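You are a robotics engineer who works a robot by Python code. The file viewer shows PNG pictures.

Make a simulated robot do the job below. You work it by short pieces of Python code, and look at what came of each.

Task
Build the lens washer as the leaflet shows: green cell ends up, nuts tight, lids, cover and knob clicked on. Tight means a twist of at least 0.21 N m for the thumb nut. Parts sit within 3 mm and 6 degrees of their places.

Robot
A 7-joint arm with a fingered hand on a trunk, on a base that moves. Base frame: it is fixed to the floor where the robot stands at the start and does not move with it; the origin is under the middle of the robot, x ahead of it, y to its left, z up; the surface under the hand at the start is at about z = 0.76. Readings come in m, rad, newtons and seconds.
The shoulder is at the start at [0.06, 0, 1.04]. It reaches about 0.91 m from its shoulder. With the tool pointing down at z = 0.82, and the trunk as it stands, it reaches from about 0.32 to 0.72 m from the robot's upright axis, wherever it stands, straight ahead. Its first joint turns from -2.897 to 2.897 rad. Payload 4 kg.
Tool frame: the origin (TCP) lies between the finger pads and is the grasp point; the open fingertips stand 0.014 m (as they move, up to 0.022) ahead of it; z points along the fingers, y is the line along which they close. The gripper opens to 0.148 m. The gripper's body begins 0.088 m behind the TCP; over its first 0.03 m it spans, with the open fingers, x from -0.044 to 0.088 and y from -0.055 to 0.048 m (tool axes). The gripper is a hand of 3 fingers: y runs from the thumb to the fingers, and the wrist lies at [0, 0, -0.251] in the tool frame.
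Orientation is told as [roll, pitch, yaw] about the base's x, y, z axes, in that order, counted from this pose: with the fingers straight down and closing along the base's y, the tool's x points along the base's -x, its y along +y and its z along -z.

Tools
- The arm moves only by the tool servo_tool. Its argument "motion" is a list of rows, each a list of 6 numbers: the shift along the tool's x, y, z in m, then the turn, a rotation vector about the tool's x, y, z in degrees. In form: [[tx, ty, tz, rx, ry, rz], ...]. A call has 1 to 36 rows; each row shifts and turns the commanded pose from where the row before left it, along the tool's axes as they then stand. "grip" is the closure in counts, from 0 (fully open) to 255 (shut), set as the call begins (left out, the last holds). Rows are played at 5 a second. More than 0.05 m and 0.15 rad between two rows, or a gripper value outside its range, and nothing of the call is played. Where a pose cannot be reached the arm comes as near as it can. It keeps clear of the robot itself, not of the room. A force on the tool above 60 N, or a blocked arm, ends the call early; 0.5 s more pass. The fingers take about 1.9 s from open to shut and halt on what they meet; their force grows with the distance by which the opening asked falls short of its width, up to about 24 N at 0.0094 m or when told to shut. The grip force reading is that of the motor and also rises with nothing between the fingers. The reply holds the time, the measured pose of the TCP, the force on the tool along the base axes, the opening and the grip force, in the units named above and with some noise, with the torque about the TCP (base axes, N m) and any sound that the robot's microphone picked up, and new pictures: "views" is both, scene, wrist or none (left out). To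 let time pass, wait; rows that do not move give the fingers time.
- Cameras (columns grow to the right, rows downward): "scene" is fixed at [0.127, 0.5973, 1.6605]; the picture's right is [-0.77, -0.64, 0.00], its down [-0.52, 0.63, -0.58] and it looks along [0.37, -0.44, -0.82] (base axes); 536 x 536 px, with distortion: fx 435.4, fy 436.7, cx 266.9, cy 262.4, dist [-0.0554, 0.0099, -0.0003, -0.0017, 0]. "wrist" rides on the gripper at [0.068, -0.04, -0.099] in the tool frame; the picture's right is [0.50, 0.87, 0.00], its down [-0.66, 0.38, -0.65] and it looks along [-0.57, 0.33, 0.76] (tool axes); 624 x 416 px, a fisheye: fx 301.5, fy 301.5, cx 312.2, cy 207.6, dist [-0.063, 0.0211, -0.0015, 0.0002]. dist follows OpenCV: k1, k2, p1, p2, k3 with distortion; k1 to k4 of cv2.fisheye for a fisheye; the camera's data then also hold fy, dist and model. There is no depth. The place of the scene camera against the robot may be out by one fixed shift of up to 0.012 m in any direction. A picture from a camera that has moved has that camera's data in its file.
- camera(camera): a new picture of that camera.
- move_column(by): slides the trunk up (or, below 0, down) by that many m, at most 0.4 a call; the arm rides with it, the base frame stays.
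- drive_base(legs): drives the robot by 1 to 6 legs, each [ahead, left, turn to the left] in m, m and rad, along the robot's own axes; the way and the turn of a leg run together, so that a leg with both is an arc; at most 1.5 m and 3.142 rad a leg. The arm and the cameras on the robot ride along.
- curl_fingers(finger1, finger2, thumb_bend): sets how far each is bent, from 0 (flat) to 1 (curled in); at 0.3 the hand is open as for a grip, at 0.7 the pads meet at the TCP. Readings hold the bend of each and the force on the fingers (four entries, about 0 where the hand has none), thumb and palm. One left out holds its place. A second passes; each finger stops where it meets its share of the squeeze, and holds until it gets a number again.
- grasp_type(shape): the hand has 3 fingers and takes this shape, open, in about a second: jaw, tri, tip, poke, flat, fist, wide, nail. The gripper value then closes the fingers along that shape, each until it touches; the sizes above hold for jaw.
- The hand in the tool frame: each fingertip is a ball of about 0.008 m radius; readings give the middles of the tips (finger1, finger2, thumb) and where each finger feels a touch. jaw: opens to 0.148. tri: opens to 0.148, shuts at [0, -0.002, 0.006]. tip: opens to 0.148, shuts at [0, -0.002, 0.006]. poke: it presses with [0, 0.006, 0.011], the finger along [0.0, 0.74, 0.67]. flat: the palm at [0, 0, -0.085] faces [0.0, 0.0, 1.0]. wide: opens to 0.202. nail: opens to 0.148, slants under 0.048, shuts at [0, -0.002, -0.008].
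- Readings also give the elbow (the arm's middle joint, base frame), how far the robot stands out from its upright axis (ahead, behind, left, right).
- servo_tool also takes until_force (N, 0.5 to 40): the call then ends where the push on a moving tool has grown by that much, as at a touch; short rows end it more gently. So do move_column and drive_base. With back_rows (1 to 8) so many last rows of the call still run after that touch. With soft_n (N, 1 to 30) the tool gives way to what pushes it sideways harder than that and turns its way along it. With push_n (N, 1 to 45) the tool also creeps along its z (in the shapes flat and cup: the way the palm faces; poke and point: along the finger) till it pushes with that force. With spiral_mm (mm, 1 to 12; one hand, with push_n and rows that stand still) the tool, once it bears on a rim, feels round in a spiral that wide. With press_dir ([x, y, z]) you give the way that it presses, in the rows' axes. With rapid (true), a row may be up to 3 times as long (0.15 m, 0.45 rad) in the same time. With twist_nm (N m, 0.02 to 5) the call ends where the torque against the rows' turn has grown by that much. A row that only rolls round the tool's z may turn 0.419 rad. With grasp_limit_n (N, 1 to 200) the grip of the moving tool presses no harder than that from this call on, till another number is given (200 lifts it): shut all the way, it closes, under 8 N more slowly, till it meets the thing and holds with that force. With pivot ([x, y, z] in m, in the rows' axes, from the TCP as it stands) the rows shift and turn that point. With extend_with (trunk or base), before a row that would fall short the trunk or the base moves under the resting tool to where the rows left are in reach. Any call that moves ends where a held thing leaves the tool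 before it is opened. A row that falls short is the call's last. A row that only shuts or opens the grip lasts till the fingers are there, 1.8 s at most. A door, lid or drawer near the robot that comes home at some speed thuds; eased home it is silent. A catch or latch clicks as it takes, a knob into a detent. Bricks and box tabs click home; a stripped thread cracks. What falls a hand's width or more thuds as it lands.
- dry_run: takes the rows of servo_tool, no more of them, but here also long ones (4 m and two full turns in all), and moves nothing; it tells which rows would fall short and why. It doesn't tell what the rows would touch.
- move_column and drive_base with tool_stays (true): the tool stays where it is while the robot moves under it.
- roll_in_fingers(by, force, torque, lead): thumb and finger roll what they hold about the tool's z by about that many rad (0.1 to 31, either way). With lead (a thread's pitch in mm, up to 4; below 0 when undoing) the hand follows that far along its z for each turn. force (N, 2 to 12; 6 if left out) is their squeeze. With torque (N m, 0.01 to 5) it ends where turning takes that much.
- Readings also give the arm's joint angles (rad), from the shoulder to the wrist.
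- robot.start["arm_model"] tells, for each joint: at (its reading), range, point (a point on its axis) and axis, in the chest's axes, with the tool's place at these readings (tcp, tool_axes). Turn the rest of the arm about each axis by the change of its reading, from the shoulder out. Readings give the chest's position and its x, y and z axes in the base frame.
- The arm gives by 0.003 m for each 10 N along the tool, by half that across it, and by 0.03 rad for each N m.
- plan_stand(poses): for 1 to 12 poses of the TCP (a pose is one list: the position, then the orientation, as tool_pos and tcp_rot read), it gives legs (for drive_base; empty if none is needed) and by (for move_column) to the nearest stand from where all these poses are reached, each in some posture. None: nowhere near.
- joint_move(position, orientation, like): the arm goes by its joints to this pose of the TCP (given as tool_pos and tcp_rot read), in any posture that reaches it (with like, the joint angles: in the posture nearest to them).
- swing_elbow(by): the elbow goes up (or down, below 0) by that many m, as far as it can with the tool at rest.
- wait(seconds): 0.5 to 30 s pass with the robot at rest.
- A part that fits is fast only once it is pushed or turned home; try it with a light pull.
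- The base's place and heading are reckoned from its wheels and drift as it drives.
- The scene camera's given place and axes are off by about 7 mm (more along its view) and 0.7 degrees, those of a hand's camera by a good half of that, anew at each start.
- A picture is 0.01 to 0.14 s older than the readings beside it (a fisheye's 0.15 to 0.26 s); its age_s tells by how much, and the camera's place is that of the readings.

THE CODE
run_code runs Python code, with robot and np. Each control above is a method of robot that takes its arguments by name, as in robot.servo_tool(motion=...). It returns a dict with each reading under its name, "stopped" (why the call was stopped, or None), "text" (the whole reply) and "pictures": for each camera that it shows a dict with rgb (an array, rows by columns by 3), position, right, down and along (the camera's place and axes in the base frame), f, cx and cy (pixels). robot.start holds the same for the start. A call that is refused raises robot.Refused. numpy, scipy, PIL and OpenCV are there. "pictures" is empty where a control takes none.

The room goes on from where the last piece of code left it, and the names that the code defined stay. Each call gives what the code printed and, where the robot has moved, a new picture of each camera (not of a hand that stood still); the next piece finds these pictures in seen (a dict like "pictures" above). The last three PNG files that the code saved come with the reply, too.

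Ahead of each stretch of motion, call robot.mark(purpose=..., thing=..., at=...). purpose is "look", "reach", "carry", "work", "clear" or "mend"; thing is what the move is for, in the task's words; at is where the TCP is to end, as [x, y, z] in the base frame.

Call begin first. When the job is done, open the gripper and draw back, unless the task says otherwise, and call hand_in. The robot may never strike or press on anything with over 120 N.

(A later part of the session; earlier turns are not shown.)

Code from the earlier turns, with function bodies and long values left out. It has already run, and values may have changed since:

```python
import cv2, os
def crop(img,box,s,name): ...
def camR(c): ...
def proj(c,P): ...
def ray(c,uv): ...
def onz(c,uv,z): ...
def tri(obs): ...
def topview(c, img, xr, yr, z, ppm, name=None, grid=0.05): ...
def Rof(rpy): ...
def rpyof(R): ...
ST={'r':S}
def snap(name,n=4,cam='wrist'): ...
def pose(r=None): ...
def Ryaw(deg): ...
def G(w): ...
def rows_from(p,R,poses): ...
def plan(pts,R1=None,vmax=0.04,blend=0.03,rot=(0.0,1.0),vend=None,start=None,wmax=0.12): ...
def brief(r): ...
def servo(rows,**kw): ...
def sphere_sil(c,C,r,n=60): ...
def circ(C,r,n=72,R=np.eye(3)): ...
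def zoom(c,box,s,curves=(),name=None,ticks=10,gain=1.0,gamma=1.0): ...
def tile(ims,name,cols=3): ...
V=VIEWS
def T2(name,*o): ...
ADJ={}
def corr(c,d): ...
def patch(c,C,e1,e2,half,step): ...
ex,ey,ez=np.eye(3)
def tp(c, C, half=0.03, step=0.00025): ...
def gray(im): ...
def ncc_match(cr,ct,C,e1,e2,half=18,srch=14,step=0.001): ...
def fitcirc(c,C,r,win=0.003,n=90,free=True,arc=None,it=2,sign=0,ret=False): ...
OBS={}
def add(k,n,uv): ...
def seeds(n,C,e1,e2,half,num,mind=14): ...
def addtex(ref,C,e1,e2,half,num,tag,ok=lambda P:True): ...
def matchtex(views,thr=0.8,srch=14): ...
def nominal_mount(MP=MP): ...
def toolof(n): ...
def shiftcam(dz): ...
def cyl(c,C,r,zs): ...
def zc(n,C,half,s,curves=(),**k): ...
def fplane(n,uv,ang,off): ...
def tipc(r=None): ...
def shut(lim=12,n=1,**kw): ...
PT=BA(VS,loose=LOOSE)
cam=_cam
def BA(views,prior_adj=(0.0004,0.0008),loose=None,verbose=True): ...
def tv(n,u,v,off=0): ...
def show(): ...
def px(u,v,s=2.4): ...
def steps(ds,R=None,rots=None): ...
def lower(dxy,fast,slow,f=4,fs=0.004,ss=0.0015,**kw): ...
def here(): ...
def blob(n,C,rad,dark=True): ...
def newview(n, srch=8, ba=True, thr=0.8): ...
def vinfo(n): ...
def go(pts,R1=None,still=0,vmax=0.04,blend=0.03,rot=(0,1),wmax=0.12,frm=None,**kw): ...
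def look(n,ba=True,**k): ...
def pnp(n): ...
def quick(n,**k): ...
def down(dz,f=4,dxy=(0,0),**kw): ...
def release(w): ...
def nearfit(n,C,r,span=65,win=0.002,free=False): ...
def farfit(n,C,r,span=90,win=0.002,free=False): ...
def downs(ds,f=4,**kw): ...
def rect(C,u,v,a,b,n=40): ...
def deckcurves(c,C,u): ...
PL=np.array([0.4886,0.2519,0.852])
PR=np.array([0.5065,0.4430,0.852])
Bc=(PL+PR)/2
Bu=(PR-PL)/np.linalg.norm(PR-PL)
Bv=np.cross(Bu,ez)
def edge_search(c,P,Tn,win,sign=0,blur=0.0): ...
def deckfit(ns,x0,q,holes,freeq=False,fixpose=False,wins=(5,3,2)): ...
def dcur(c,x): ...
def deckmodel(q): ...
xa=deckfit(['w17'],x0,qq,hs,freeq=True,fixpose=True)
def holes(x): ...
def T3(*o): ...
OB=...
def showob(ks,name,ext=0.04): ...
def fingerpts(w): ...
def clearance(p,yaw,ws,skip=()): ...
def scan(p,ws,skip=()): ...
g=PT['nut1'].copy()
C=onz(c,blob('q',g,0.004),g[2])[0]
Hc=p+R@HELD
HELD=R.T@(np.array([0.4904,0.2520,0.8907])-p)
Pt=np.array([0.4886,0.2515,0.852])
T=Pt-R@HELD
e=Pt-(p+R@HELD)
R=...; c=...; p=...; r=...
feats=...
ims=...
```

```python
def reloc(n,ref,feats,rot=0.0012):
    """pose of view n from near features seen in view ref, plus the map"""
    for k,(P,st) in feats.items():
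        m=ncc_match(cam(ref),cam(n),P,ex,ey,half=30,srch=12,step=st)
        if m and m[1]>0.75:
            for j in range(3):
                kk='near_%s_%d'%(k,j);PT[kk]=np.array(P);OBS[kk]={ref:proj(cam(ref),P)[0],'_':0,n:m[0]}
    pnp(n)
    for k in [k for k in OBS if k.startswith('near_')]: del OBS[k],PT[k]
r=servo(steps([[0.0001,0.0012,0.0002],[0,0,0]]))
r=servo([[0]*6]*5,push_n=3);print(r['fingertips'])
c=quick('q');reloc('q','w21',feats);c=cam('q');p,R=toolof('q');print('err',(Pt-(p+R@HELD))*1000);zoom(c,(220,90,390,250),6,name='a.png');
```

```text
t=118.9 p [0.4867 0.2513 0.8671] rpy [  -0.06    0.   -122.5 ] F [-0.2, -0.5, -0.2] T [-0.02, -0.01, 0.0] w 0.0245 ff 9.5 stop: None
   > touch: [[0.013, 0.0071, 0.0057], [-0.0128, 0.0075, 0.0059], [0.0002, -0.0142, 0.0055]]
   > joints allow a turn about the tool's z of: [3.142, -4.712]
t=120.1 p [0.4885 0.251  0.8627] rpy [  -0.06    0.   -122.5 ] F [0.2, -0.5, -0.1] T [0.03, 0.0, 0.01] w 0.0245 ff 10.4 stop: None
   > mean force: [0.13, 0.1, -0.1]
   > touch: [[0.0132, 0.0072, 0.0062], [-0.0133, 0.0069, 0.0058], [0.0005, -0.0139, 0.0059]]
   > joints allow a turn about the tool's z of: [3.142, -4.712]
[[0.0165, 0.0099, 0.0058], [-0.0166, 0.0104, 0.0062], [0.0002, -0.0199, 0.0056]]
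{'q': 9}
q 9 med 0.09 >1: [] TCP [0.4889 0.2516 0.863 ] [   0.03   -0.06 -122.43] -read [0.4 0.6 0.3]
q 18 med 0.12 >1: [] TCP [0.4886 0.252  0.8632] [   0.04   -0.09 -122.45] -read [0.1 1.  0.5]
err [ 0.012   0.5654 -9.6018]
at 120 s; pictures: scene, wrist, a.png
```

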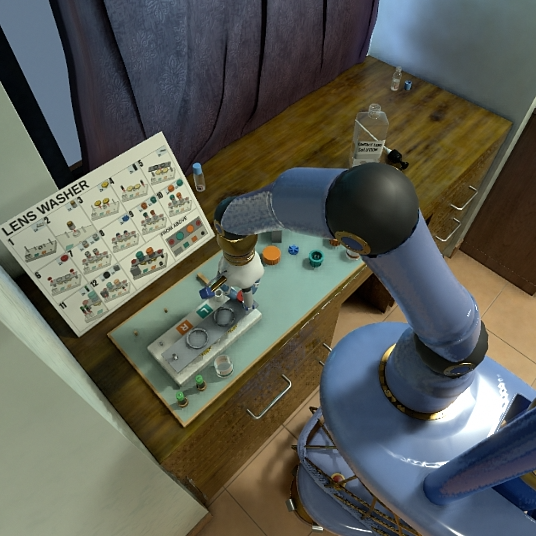

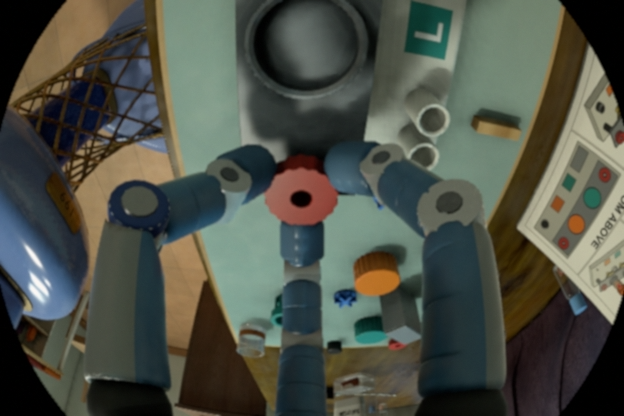

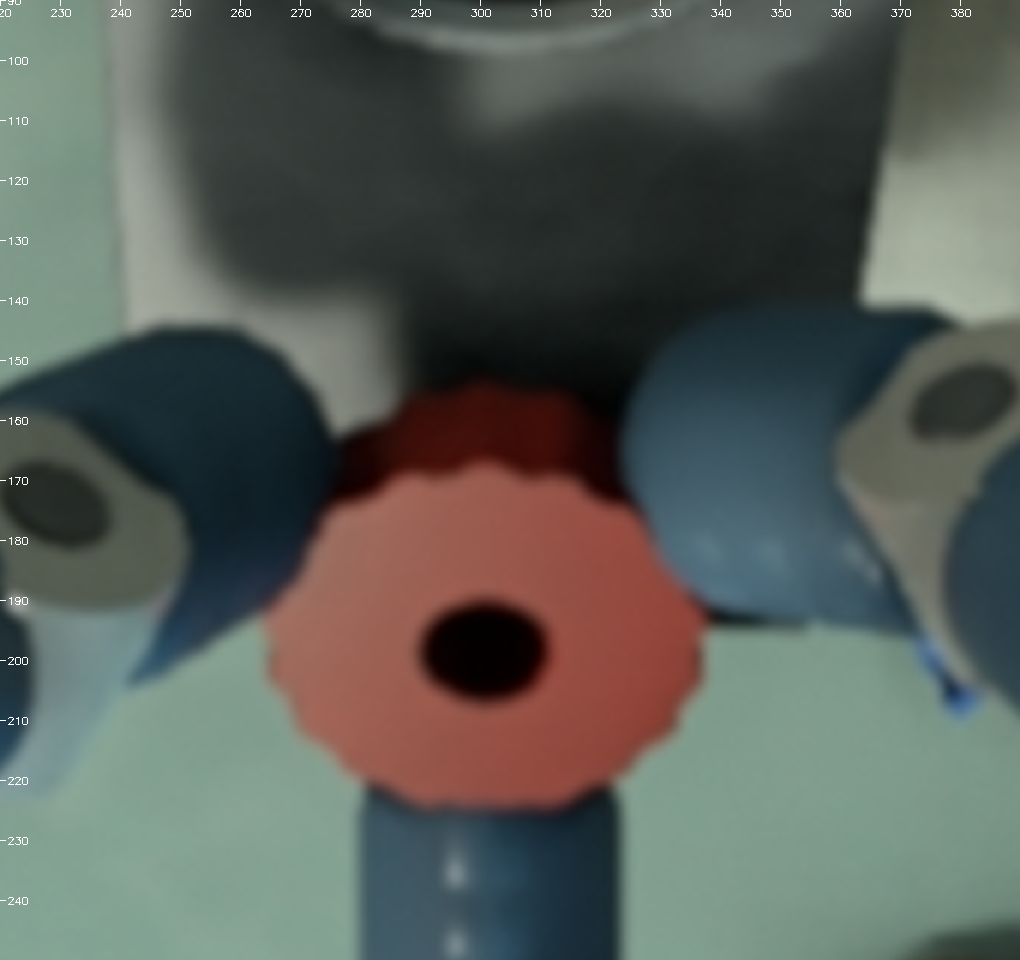

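```python
r=downs([[0,0,-0.0015]]*11,f=3)
c=quick('q');reloc('q','w21',feats);c=cam('q');p,R=toolof('q');print('err',(Pt-(p+R@HELD))*1000);zoom(c,(220,90,390,250),6,name='a.png');
```

```text
t=121.8 p [0.4879 0.2511 0.8576] rpy [  -0.06    0.   -122.5 ] F [1.0, 0.8, 0.8] T [0.02, 0.0, 0.03] w 0.0245 ff 9.9 stop: stopped in row 6: the force on the tool changed by as much as was asked; the commanded pose now lies on the row's line, as far along as the tool got
   > touch: [[0.0122, 0.0067, 0.0061], [-0.0121, 0.0074, 0.0058], [-0.0005, -0.0141, 0.0059]]
   > joints allow a turn about the tool's z of: [3.142, -4.712]
   > stopped in row 6: the force on the tool changed by as much as was asked; the commanded pose now lies on the row's line, as far along as the tool got
here [0.4889 0.2522 0.8575] [[0.0165, 0.0099, 0.0058], [-0.018, 0.0095, 0.0059], [0.0002, -0.0199, 0.0056]]
{'q': 7}
q 7 med 0.29 >1: [] TCP [0.4887 0.2518 0.8575] [   0.02   -0.04 -122.42] -read [ 0.8  0.7 -0.1]
q 16 med 0.12 >1: [] TCP [0.4886 0.2519 0.8574] [   0.06   -0.05 -122.43] -read [ 0.7  0.8 -0.2]
err [ 0.032   0.6471 -3.7699]
at 122 s; pictures: scene, wrist, a.png
```

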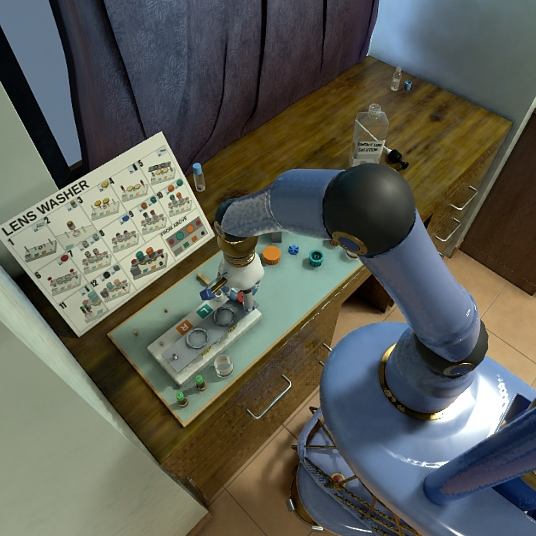

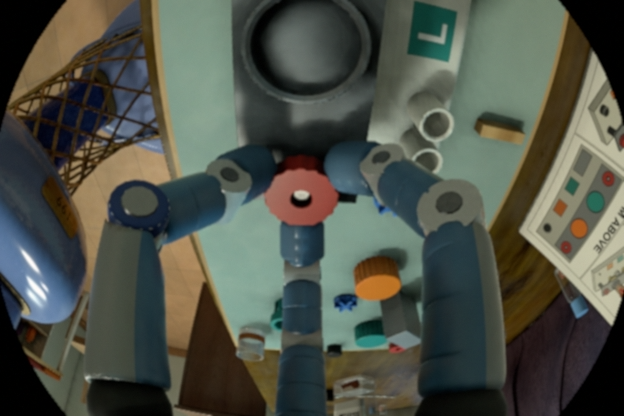

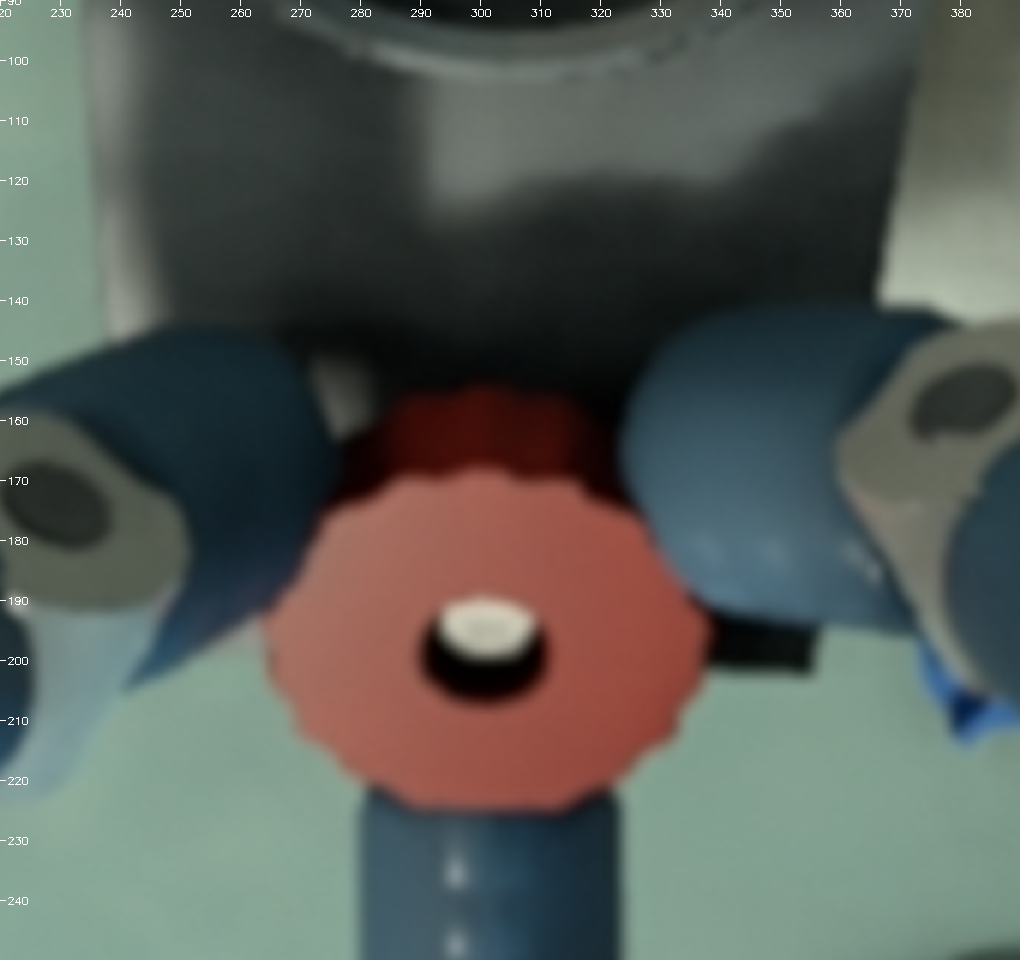

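```python
z0=toolof('q')[0][2];print(z0)
r=servo([[0]*6]*2+[[0,0,0,0,0,21.0]]*8+[[0]*6]*2,push_n=3,twist_nm=0.15,pivot=[-0.0006,0.0002,0]);print(r['fingertips'],r['finger forces'],here()[0])
c=quick('q');zoom(c,(220,90,390,250),6,name='a.png');
```

```text
0.8573638055367412
t=124.4 p [0.4877 0.2508 0.8567] rpy [-0.11  0.23 69.5 ] F [1.9, 0.9, 3.0] T [-0.01, -0.01, 0.0] w 0.0245 ff 9.9 stop: None
   > mean force: [1.71, 1.54, 2.86]
   > touch: [[0.012, 0.007, 0.0054], [-0.0131, 0.0077, 0.0063], [0.0, -0.0156, 0.006]]
   > joints allow a turn about the tool's z of: [0.349, -6.283]
[[0.0168, 0.0092, 0.0055], [-0.0174, 0.0086, 0.0058], [0.0002, -0.0199, 0.0056]] [9.1, 10.0, 0.0, 0.0, 10.3, 0.0] [0.4883 0.2517 0.8567]
{'q': 23}
q 23 med 0.24 >1: [] TCP [0.4852 0.2531 0.8578] [-0.06  0.3  69.85] -read [-2.5  2.3  1.1]
at 124 s; pictures: scene, wrist, a.png
```

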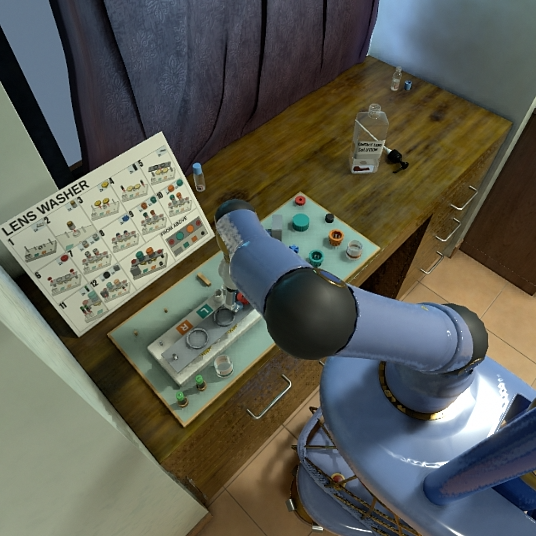

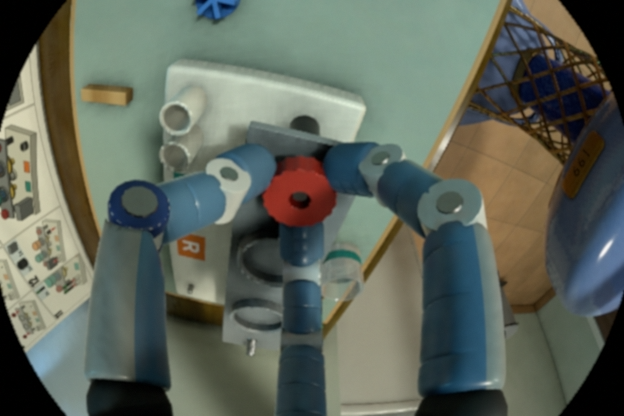

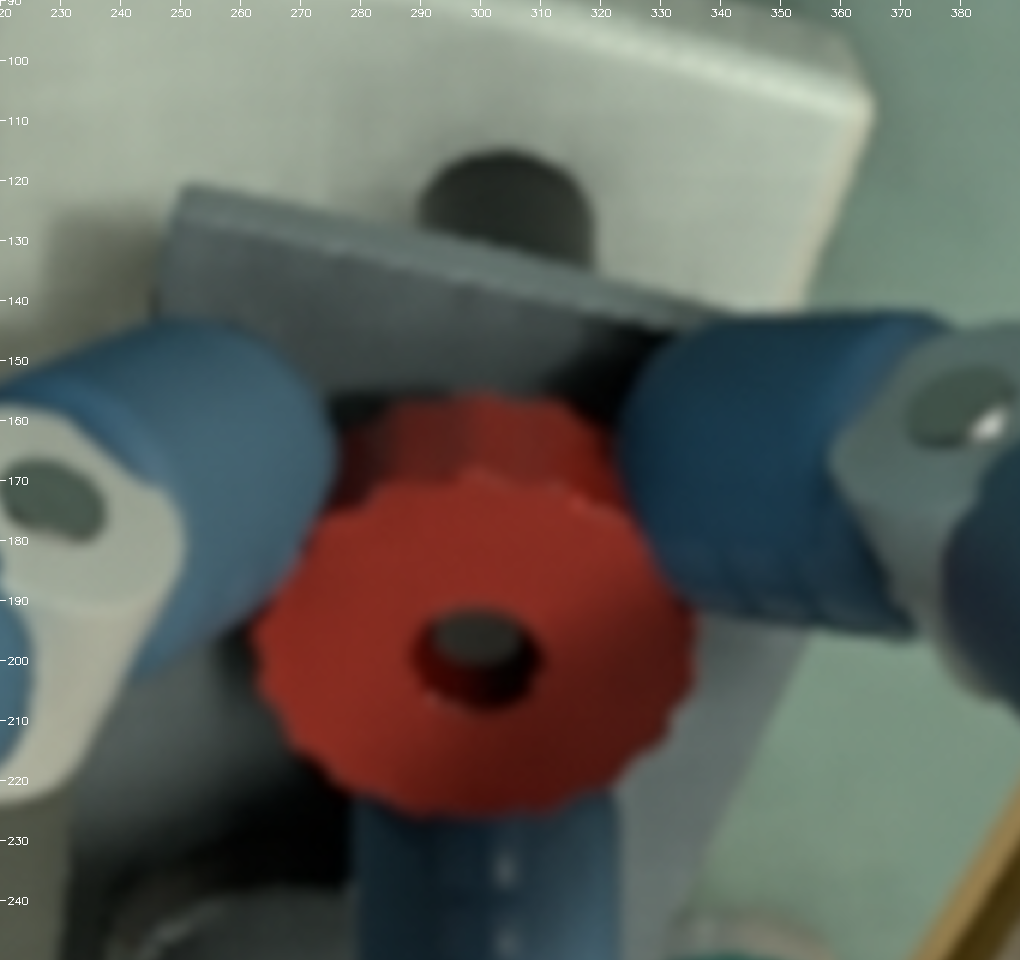

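```python
V['n1']=V['q'];ADJ['n1']=ADJ['q'];print(r['elbow'],r['joint angles'])
robot.mark(purpose='work',thing='first thumb nut',at=[PL[0],PL[1],0.851])
r=robot.roll_in_fingers(by=6.3,lead=1.0,torque=0.26,force=8);ST['r']=r;print(r['text'])
c=quick('q');zoom(c,(220,90,390,250),6,name='a.png');
```

```text
[0.2358, 0.3902, 1.2643] [-1.141, 0.813, -1.237, 2.07, 0.948, 1.0, 2.89]
clock: 151.3
tool_pos: [0.4877, 0.2499, 0.8561]
tcp_rot: [0.004, 0.0, 1.217]
force: [0.7, -1.4, -0.4]
mean force: [-0.03, -0.34, -0.35]
torque: [0.0, -0.03, 0.02]
gripper_width: 0.0334
finger_force: 0.0
shape: tip
bend: [0.61, 0.6, 0.61]
finger forces: [0.0, 0.0, 0.0, 0.1, 0.0, 0.1]
fingertips: [[0.0215, 0.0131, 0.0066], [-0.0224, 0.0124, 0.0056], [0.0002, -0.0255, 0.0063]]
joint angles: [-1.044, 0.681, -1.072, 2.066, 0.794, 0.887, 3.004]
elbow: [0.2408, 0.3528, 1.2931]
trunk travel left (down, up): [-0.476, 0.114]
robot x, y, heading: [0.0385, 0.1713, -0.003]
stands out: [0.514, 0.326, 0.329, 0.304]
chest position: [0.0405, 0.1745, 1.0402]
chest axes: [[1.0, -0.0021, -0.0001], [0.0021, 1.0, -0.0001], [0.0001, 0.0001, 1.0]]
fingers rolled: 6.283
strokes: 3
{'q': 33}
q 33 med 0.09 >1: [] TCP [0.488  0.2505 0.8562] [ 0.22  0.01 69.67] -read [0.3 0.6 0.1]
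at 151 s; pictures: scene, wrist, a.png
```

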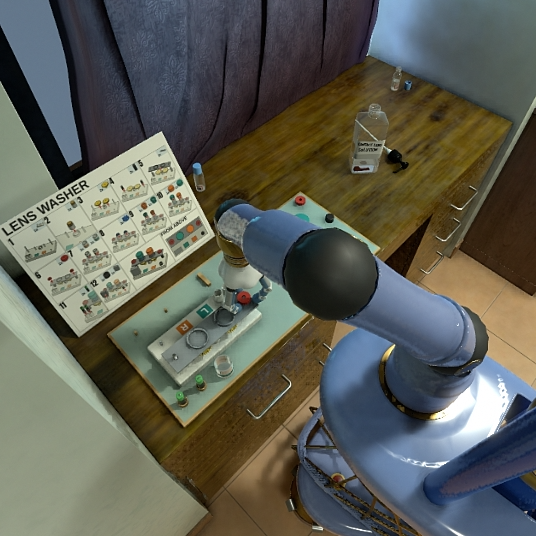

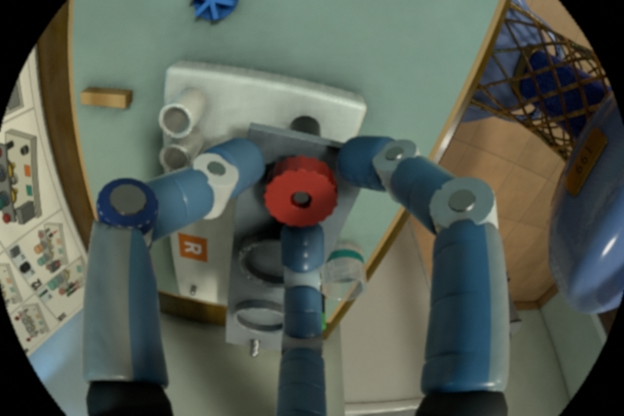

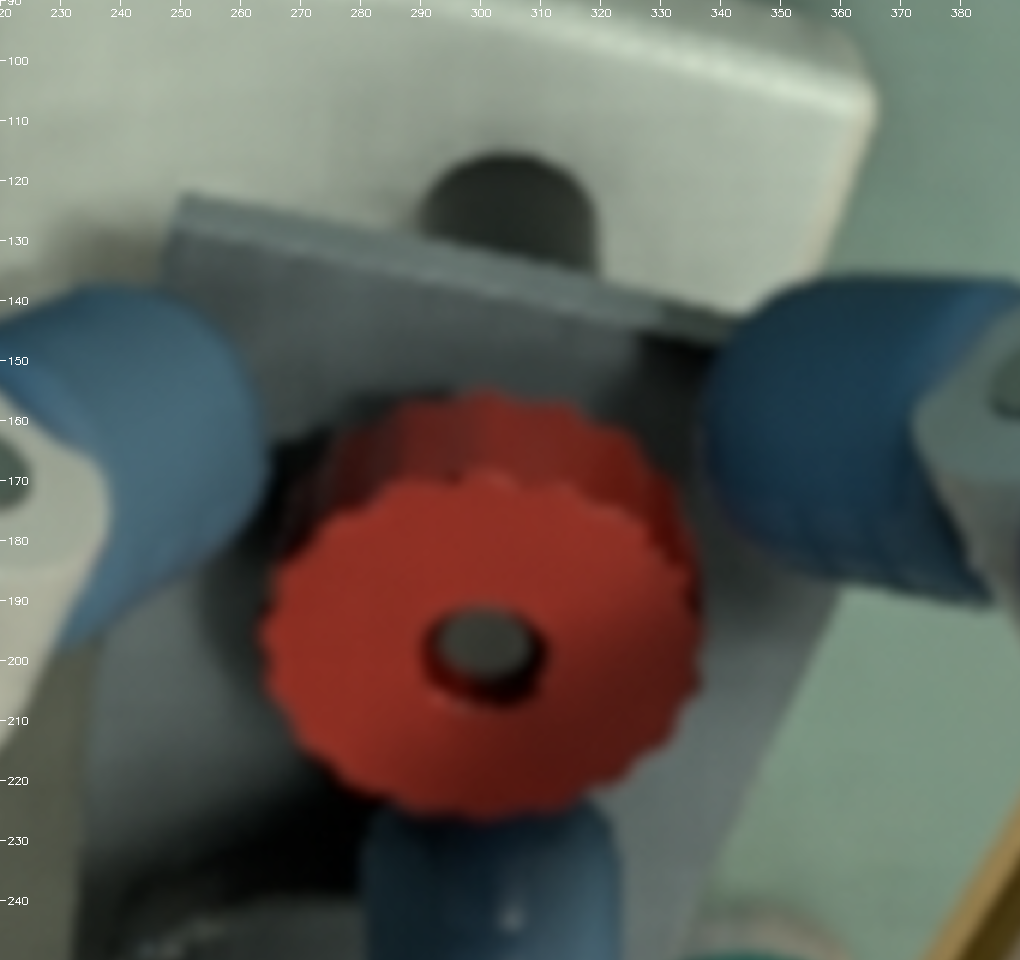

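```python
def nutstate(n,Pp):
    c=cam(n);p,R=toolof(n)
    # top face radius 14.8: fit height and centre from the far half of its outline and the hole
    best=None
    C,rr,inl=fitcirc(c,[Pp[0],Pp[1],p[2]-0.002],0.0145,0.003,n=90,free=False,arc=(np.degrees(np.arctan2(*(Pp-c['position'])[1::-1]))-80,np.degrees(np.arctan2(*(Pp-c['position'])[1::-1]))+80))
    return C-p,inl
p,R=toolof('q');print(proj(cam('q'),p-[0,0,0.002]),(onz(cam('q'),(300.7,199.5),0.854)[0]-p)*1000,(onz(cam('q'),(300.7,197.2),0.852)[0]-p)*1000)
def turnrows(deg,step=23.0):
    n=int(np.ceil(abs(deg)/step))+1;w=np.ones(n);w[0]=w[-1]=0.5;w*=deg/w.sum();return [[0,0,0,0,0,float(x)] for x in w]
def stroke(deg,dxyz=(0,0,0),open_first=True,lim=7,tw=0.10):
    if open_first: release(0.034)
    rows=turnrows(-deg);rows[0][:3]=steps([dxyz])[0][:3]
    servo(rows);shut(lim)
    r=servo(turnrows(deg),push_n=2,twist_nm=tw);print(r['elbow'],r['joint angles'][-1]);return r
d=onz(cam('q'),(300.7,199.5),0.854)[0]-p
r=stroke(330,(d[0],d[1],0),open_first=False)
c=quick('q');zoom(c,(220,90,390,250),6,name='a.png');
```

```text
[[300.8582 195.7847]] [-0.2342  2.0903 -2.1865] [-0.2486  2.5125 -4.1865]
Traceback (most recent call last):
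  File "code66", line 17, in <module>
    r=stroke(330,(d[0],d[1],0),open_first=False)
  File "code66", line 14, in stroke
    servo(rows);shut(lim)
    ~~~~~^^^^^^
  File "code6", line 36, in servo
    r=robot.servo_tool(motion=rows,**kw);ST['r']=r;LOG.append({k:v for k,v in r.items() if k!='pictures'});brief(r);return r
Refused: row 1 steps farther than a row can; nothing moved
at 151 s; pictures: scene, wrist
```

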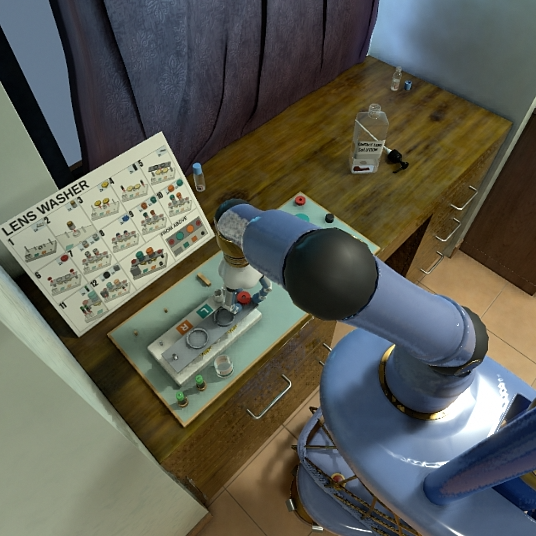

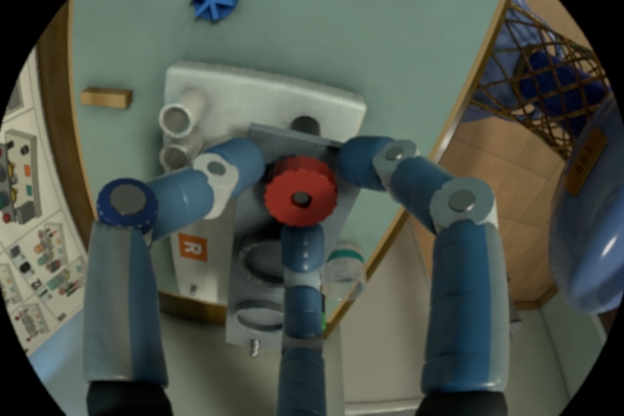

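```python
def stroke(back,fwd,dxyz=(0,0,0),open_first=True,lim=7,tw=0.10):
    if open_first: release(0.034)
    rows=turnrows(-back)
    if np.any(dxyz): rows=[steps([dxyz])[0][:5]+[-6.0]]+turnrows(-back+6)
    servo(rows);shut(lim)
    r=servo(turnrows(fwd),push_n=2,twist_nm=tw);print(r['elbow'],r['joint angles'][-1]);return r
r=stroke(355,320,(0.0003,0.0013,0),open_first=False)
c=quick('q');zoom(c,(220,90,390,250),6,name='a.png');
```

```text
t=155.4 p [0.4884 0.2512 0.8558] rpy [ 0.    0.17 64.74] F [0.6, 1.3, 0.3] T [-0.01, 0.01, -0.01] w 0.0335 ff 0.1 stop: None
   > joints allow a turn about the tool's z of: [6.283, -1.396]
t=156.3 p [0.4883 0.2513 0.8557] rpy [ 0.06  0.06 64.52] F [0.8, -1.2, -0.4] T [0.0, -0.04, 0.02] w 0.0236 ff 5.0 stop: None
   > mean force: [0.03, -0.32, 0.0]
   > touch: [[0.0125, 0.0073, 0.0062], [-0.0126, 0.0066, 0.0059], [0.001, -0.0149, 0.0057]]
   > joints allow a turn about the tool's z of: [6.283, -1.396]
[[0.0177, 0.0099, 0.0066], [-0.0183, 0.0102, 0.0059], [-0.0004, -0.0215, 0.0062]] [4.5, 4.0, 0.0, 0.0, 4.7, 0.1] (array([-0.0004, -0.0006,  0.0062]), np.float64(0.020910189015495396))
t=159.9 p [0.487  0.2501 0.854 ] rpy [  0.     0.29 104.39] F [0.4, 0.5, 1.3] T [-0.02, 0.01, 0.04] w 0.0243 ff 6.6 stop: None
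   > touch: [[0.0115, 0.0082, 0.006], [-0.0131, 0.0075, 0.0065], [0.0011, -0.0143, 0.0061]]
   > joints allow a turn about the tool's z of: [0.873, -6.283]
[0.2454, 0.3201, 1.3075] 2.529
{'q': 0}
q 0 med 0.00 >1: [] TCP [0.4884 0.251  0.8538] [  0.     0.26 104.33] -read [ 1.4  0.9 -0.2]
at 160 s; pictures: scene, wrist, a.png
```

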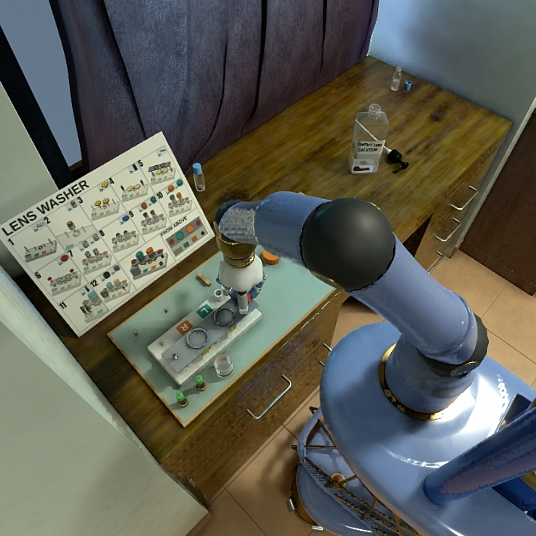

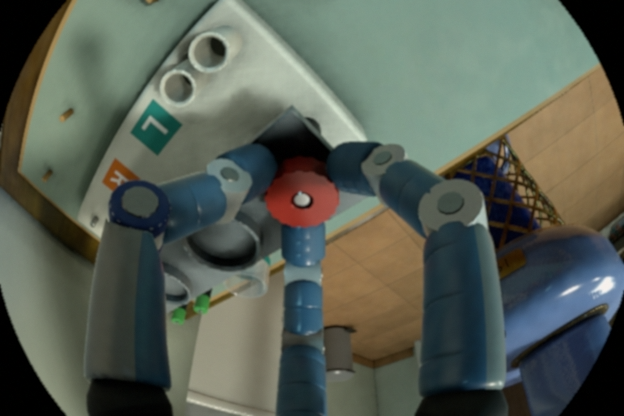

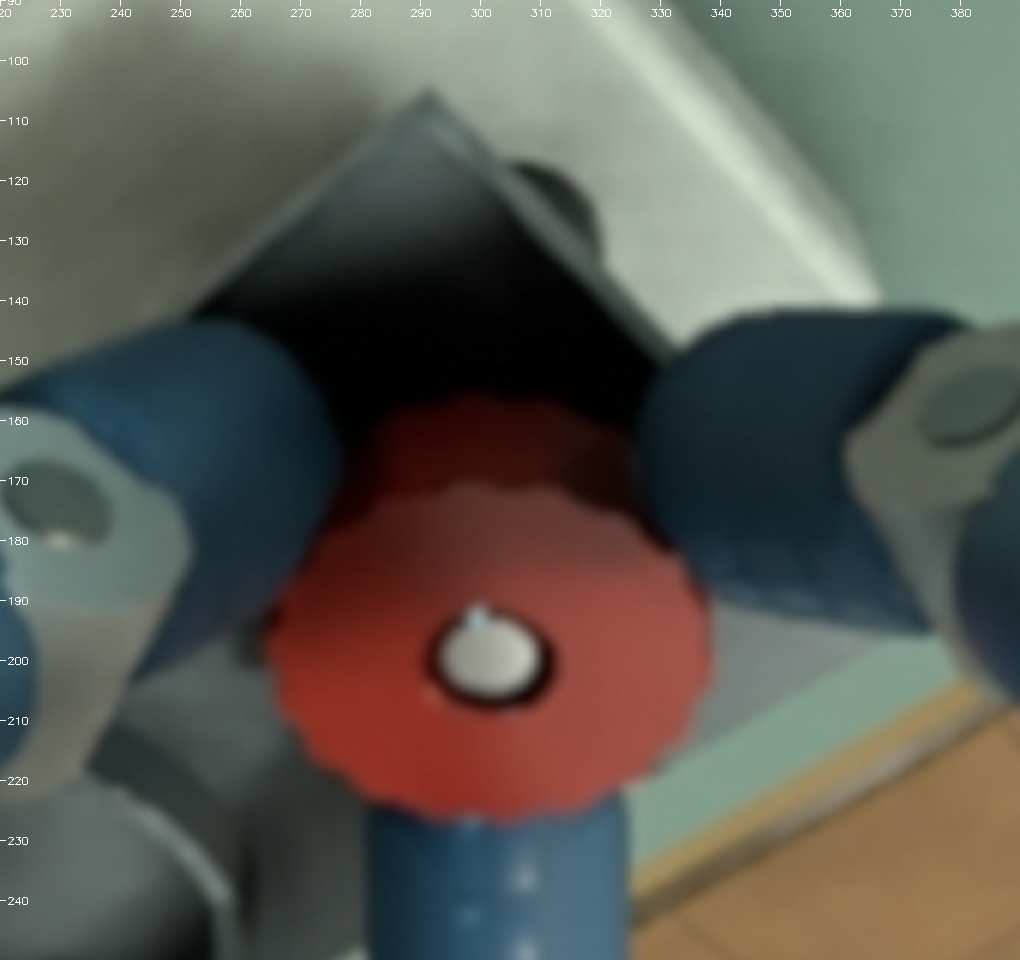

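```python
for i in range(4):
    r=stroke(320,320)
    if r['stopped']: break
c=quick('q');zoom(c,(220,90,390,250),6,name='a.png');
```

```text
t=161.0 p [0.4883 0.2519 0.8518] rpy [  0.06   0.11 104.34] F [-0.1, -0.4, 1.0] T [-0.03, -0.01, -0.03] w 0.0325 ff 0.0 stop: None
   > mean force: [0.09, -0.02, 1.39]
   > joints allow a turn about the tool's z of: [0.873, -6.283]
t=164.5 p [0.486  0.2517 0.8532] rpy [ 0.06  0.29 64.63] F [-0.7, 0.2, 0.2] T [0.02, 0.03, -0.01] w 0.0338 ff 0.0 stop: None
   > joints allow a turn about the tool's z of: [6.283, -1.396]
t=165.4 p [0.4858 0.2515 0.8534] rpy [ 0.17  0.23 64.4 ] F [0.6, -0.2, 0.3] T [0.01, -0.01, 0.0] w 0.0268 ff 4.5 stop: None
   > mean force: [0.25, 0.05, 0.64]
   > touch: [[0.0131, 0.0064, 0.0058], [-0.013, 0.0079, 0.006], [-0.0015, -0.0168, 0.0073]]
   > joints allow a turn about the tool's z of: [6.283, -1.396]
[[0.018, 0.0103, 0.0054], [-0.0177, 0.0113, 0.0052], [-0.0005, -0.0217, 0.0056]] [2.0, 2.0, 0.1, 0.0, 3.2, 0.0] (array([-0.0002, -0.0005,  0.0054]), np.float64(0.021158194702360633))
t=167.4 p [0.4876 0.249  0.8526] rpy [  0.06  -0.06 -52.02] F [2.2, -1.3, 3.1] T [0.03, -0.04, 0.0] w 0.0252 ff 8.0 stop: stopped in row 7: the torque grew by the amount asked; the commanded pose is now the measured one
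   > touch: [[0.0179, 0.0094, 0.0077], [-0.0091, 0.0033, 0.0037], [0.0007, -0.0137, 0.0067]]
   > joints allow a turn about the tool's z of: [4.363, -3.491]
   > stopped in row 7: the torque grew by the amount asked; the commanded pose is now the measured one
[0.2615, 0.2107, 1.3357] -0.49
{'q': 1}
q 1 med 3.60 >1: ['L35'] TCP [0.4887 0.2502 0.8531] [  0.1   -0.16 -51.97] -read [1.1 1.2 0.5]
at 167 s; pictures: scene, wrist, a.png
```

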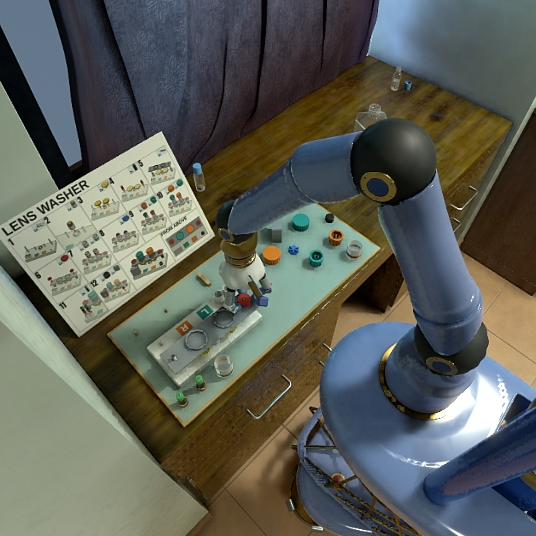

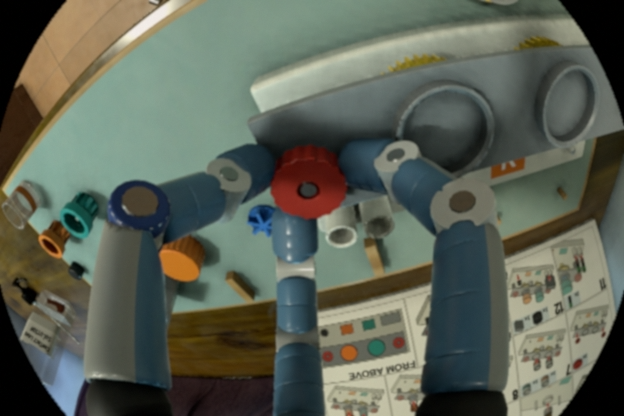

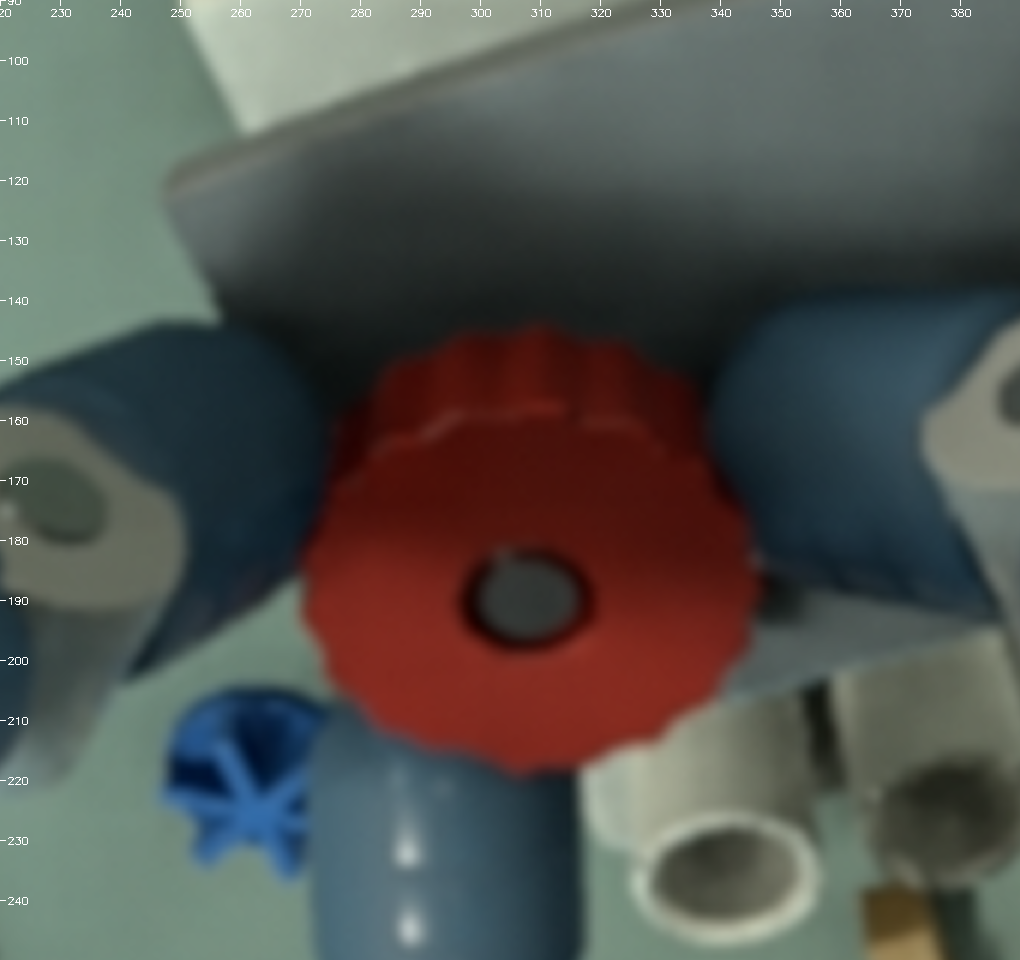

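```python
r=robot.wait(seconds=0.5);ST['r']=r;brief(r);print(r['fingertips'],r['finger forces'])
c=quick('q');p,R=toolof('q');s=snap('s7',6,'scene');ADJ['s7']=ADJ['s0']
cs=cam('s7')
def basecurves(c): return [proj(c,rect(np.array([Bc[0],Bc[1],0.8345]),Bu,Bv,0.1133,0.028))]+[proj(c,PT[k]) for k in('labR','labL','tubeA','tubeB','shaft')]+[proj(c,PR),proj(c,PL)]
tile([zoom(cam(n),(140,275,275,395),5.5,basecurves(cs)) for n in('s6','s7')],'a.png',2)
zoom(c,(200,40,624,270),3.5,basecurves(c),name='b.png',ticks=20);
```

```text
t=167.9 p [0.4877 0.2489 0.8525] rpy [  0.11  -0.06 -52.2 ] F [1.1, -0.2, 2.3] T [0.1, 0.03, -0.01] w 0.0265 ff 7.1 stop: None
   > mean force: [1.17, -0.76, 2.91]
   > touch: [[0.0177, 0.0102, 0.0084], [-0.0091, 0.003, 0.0032], [0.0009, -0.0134, 0.0044]]
[[0.0192, 0.0136, 0.0065], [-0.0145, 0.0039, 0.0024], [-0.0005, -0.0202, 0.0048]] [10.9, 5.7, 0.0, 0.0, 4.9, 0.1]
{'q': 76}
q 73 med 0.08 >1: ['L71'] TCP [0.489  0.2498 0.8524] [  0.14  -0.06 -52.16] -read [ 1.3  0.9 -0.1]
at 168 s; pictures: scene, wrist, a.png, b.png
```

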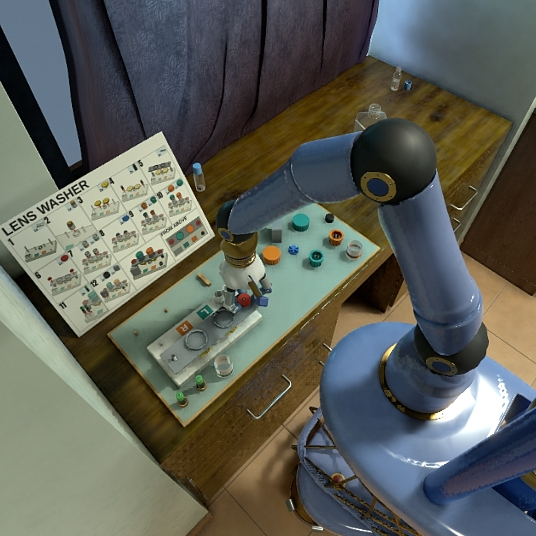

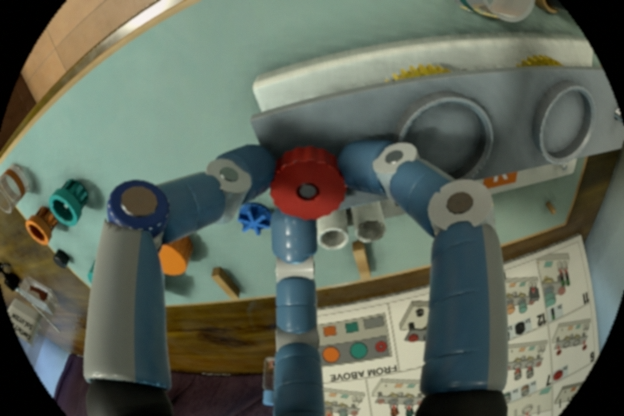

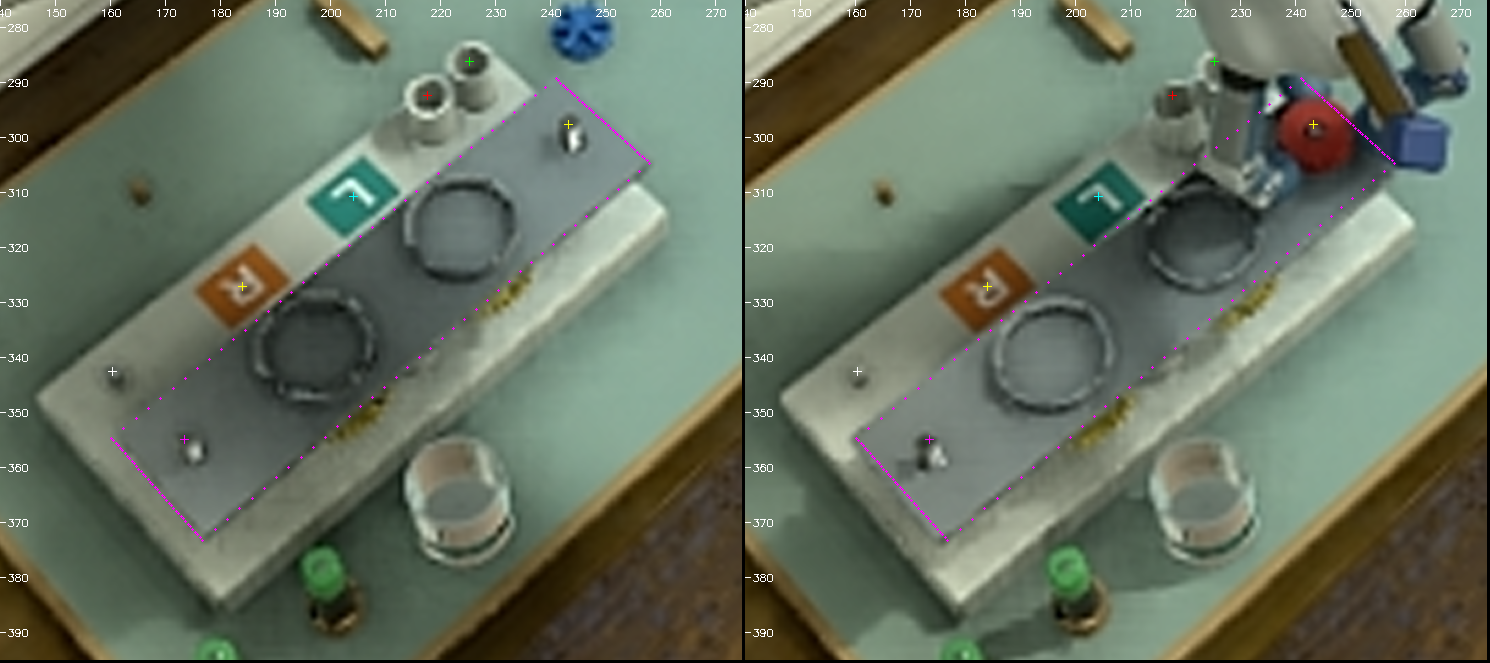

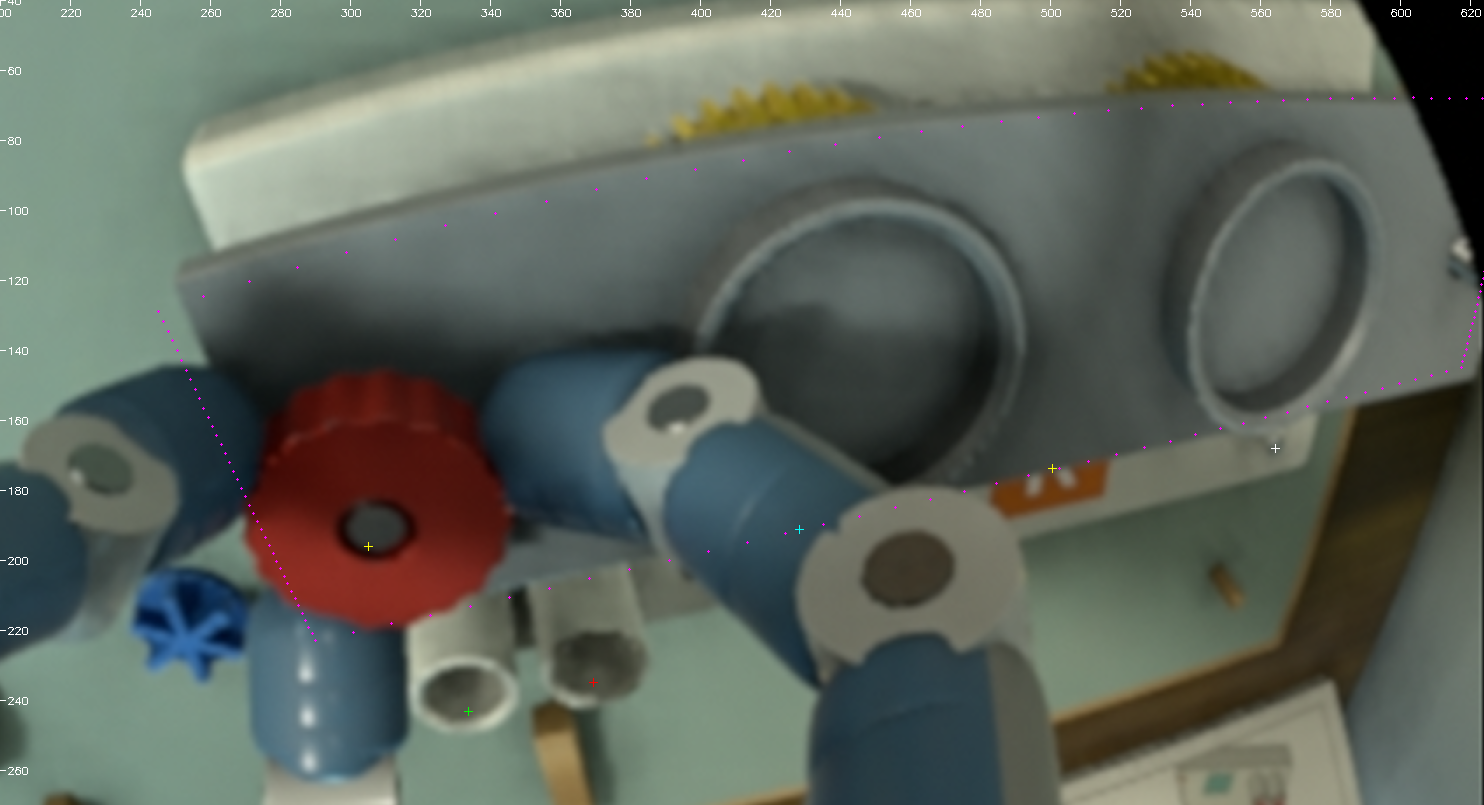

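```python
V['n2']=V['q'];ADJ['n2']=ADJ['q']
x2=np.r_[Bc[0],Bc[1],0.836,0,0,np.radians(84.65)]
xa2=deckfit(['w21','n0','n1','s6'],x2,xa[6:],[],wins=(4,3,2))
xa3=deckfit(['n2','s7'],x2+[-0.0015,0,0,0,0,-0.01],xa[6:],[],wins=(5,3,2))
print(holes(xa2),holes(xa3))
tile([zoom(cam('w21'),(220,0,390,170),4,dcur(cam('w21'),xa2)),zoom(cam('n1'),(210,100,380,370),3,dcur(cam('n1'),xa2))],'a.png',2)
zoom(cam('n2'),(200,40,624,270),3.5,dcur(cam('n2'),xa3),name='b.png',ticks=20);
```

```text
pos [0.496  0.3466 0.8373] rot [-4.48 -0.53 84.79] dims [ 27.78 113.3 ] inl 290 655
pos [0.4958 0.3494 0.8344] rot [-6.14 -0.71 83.57] dims [ 27.78 113.3 ] inl 266 469
[array([0.4873, 0.251 , 0.8364]), array([0.5047, 0.4422, 0.8382])] [array([0.4851, 0.254 , 0.8332]), array([0.5066, 0.4447, 0.8355])]
at 168 s; pictures: a.png, b.png
```

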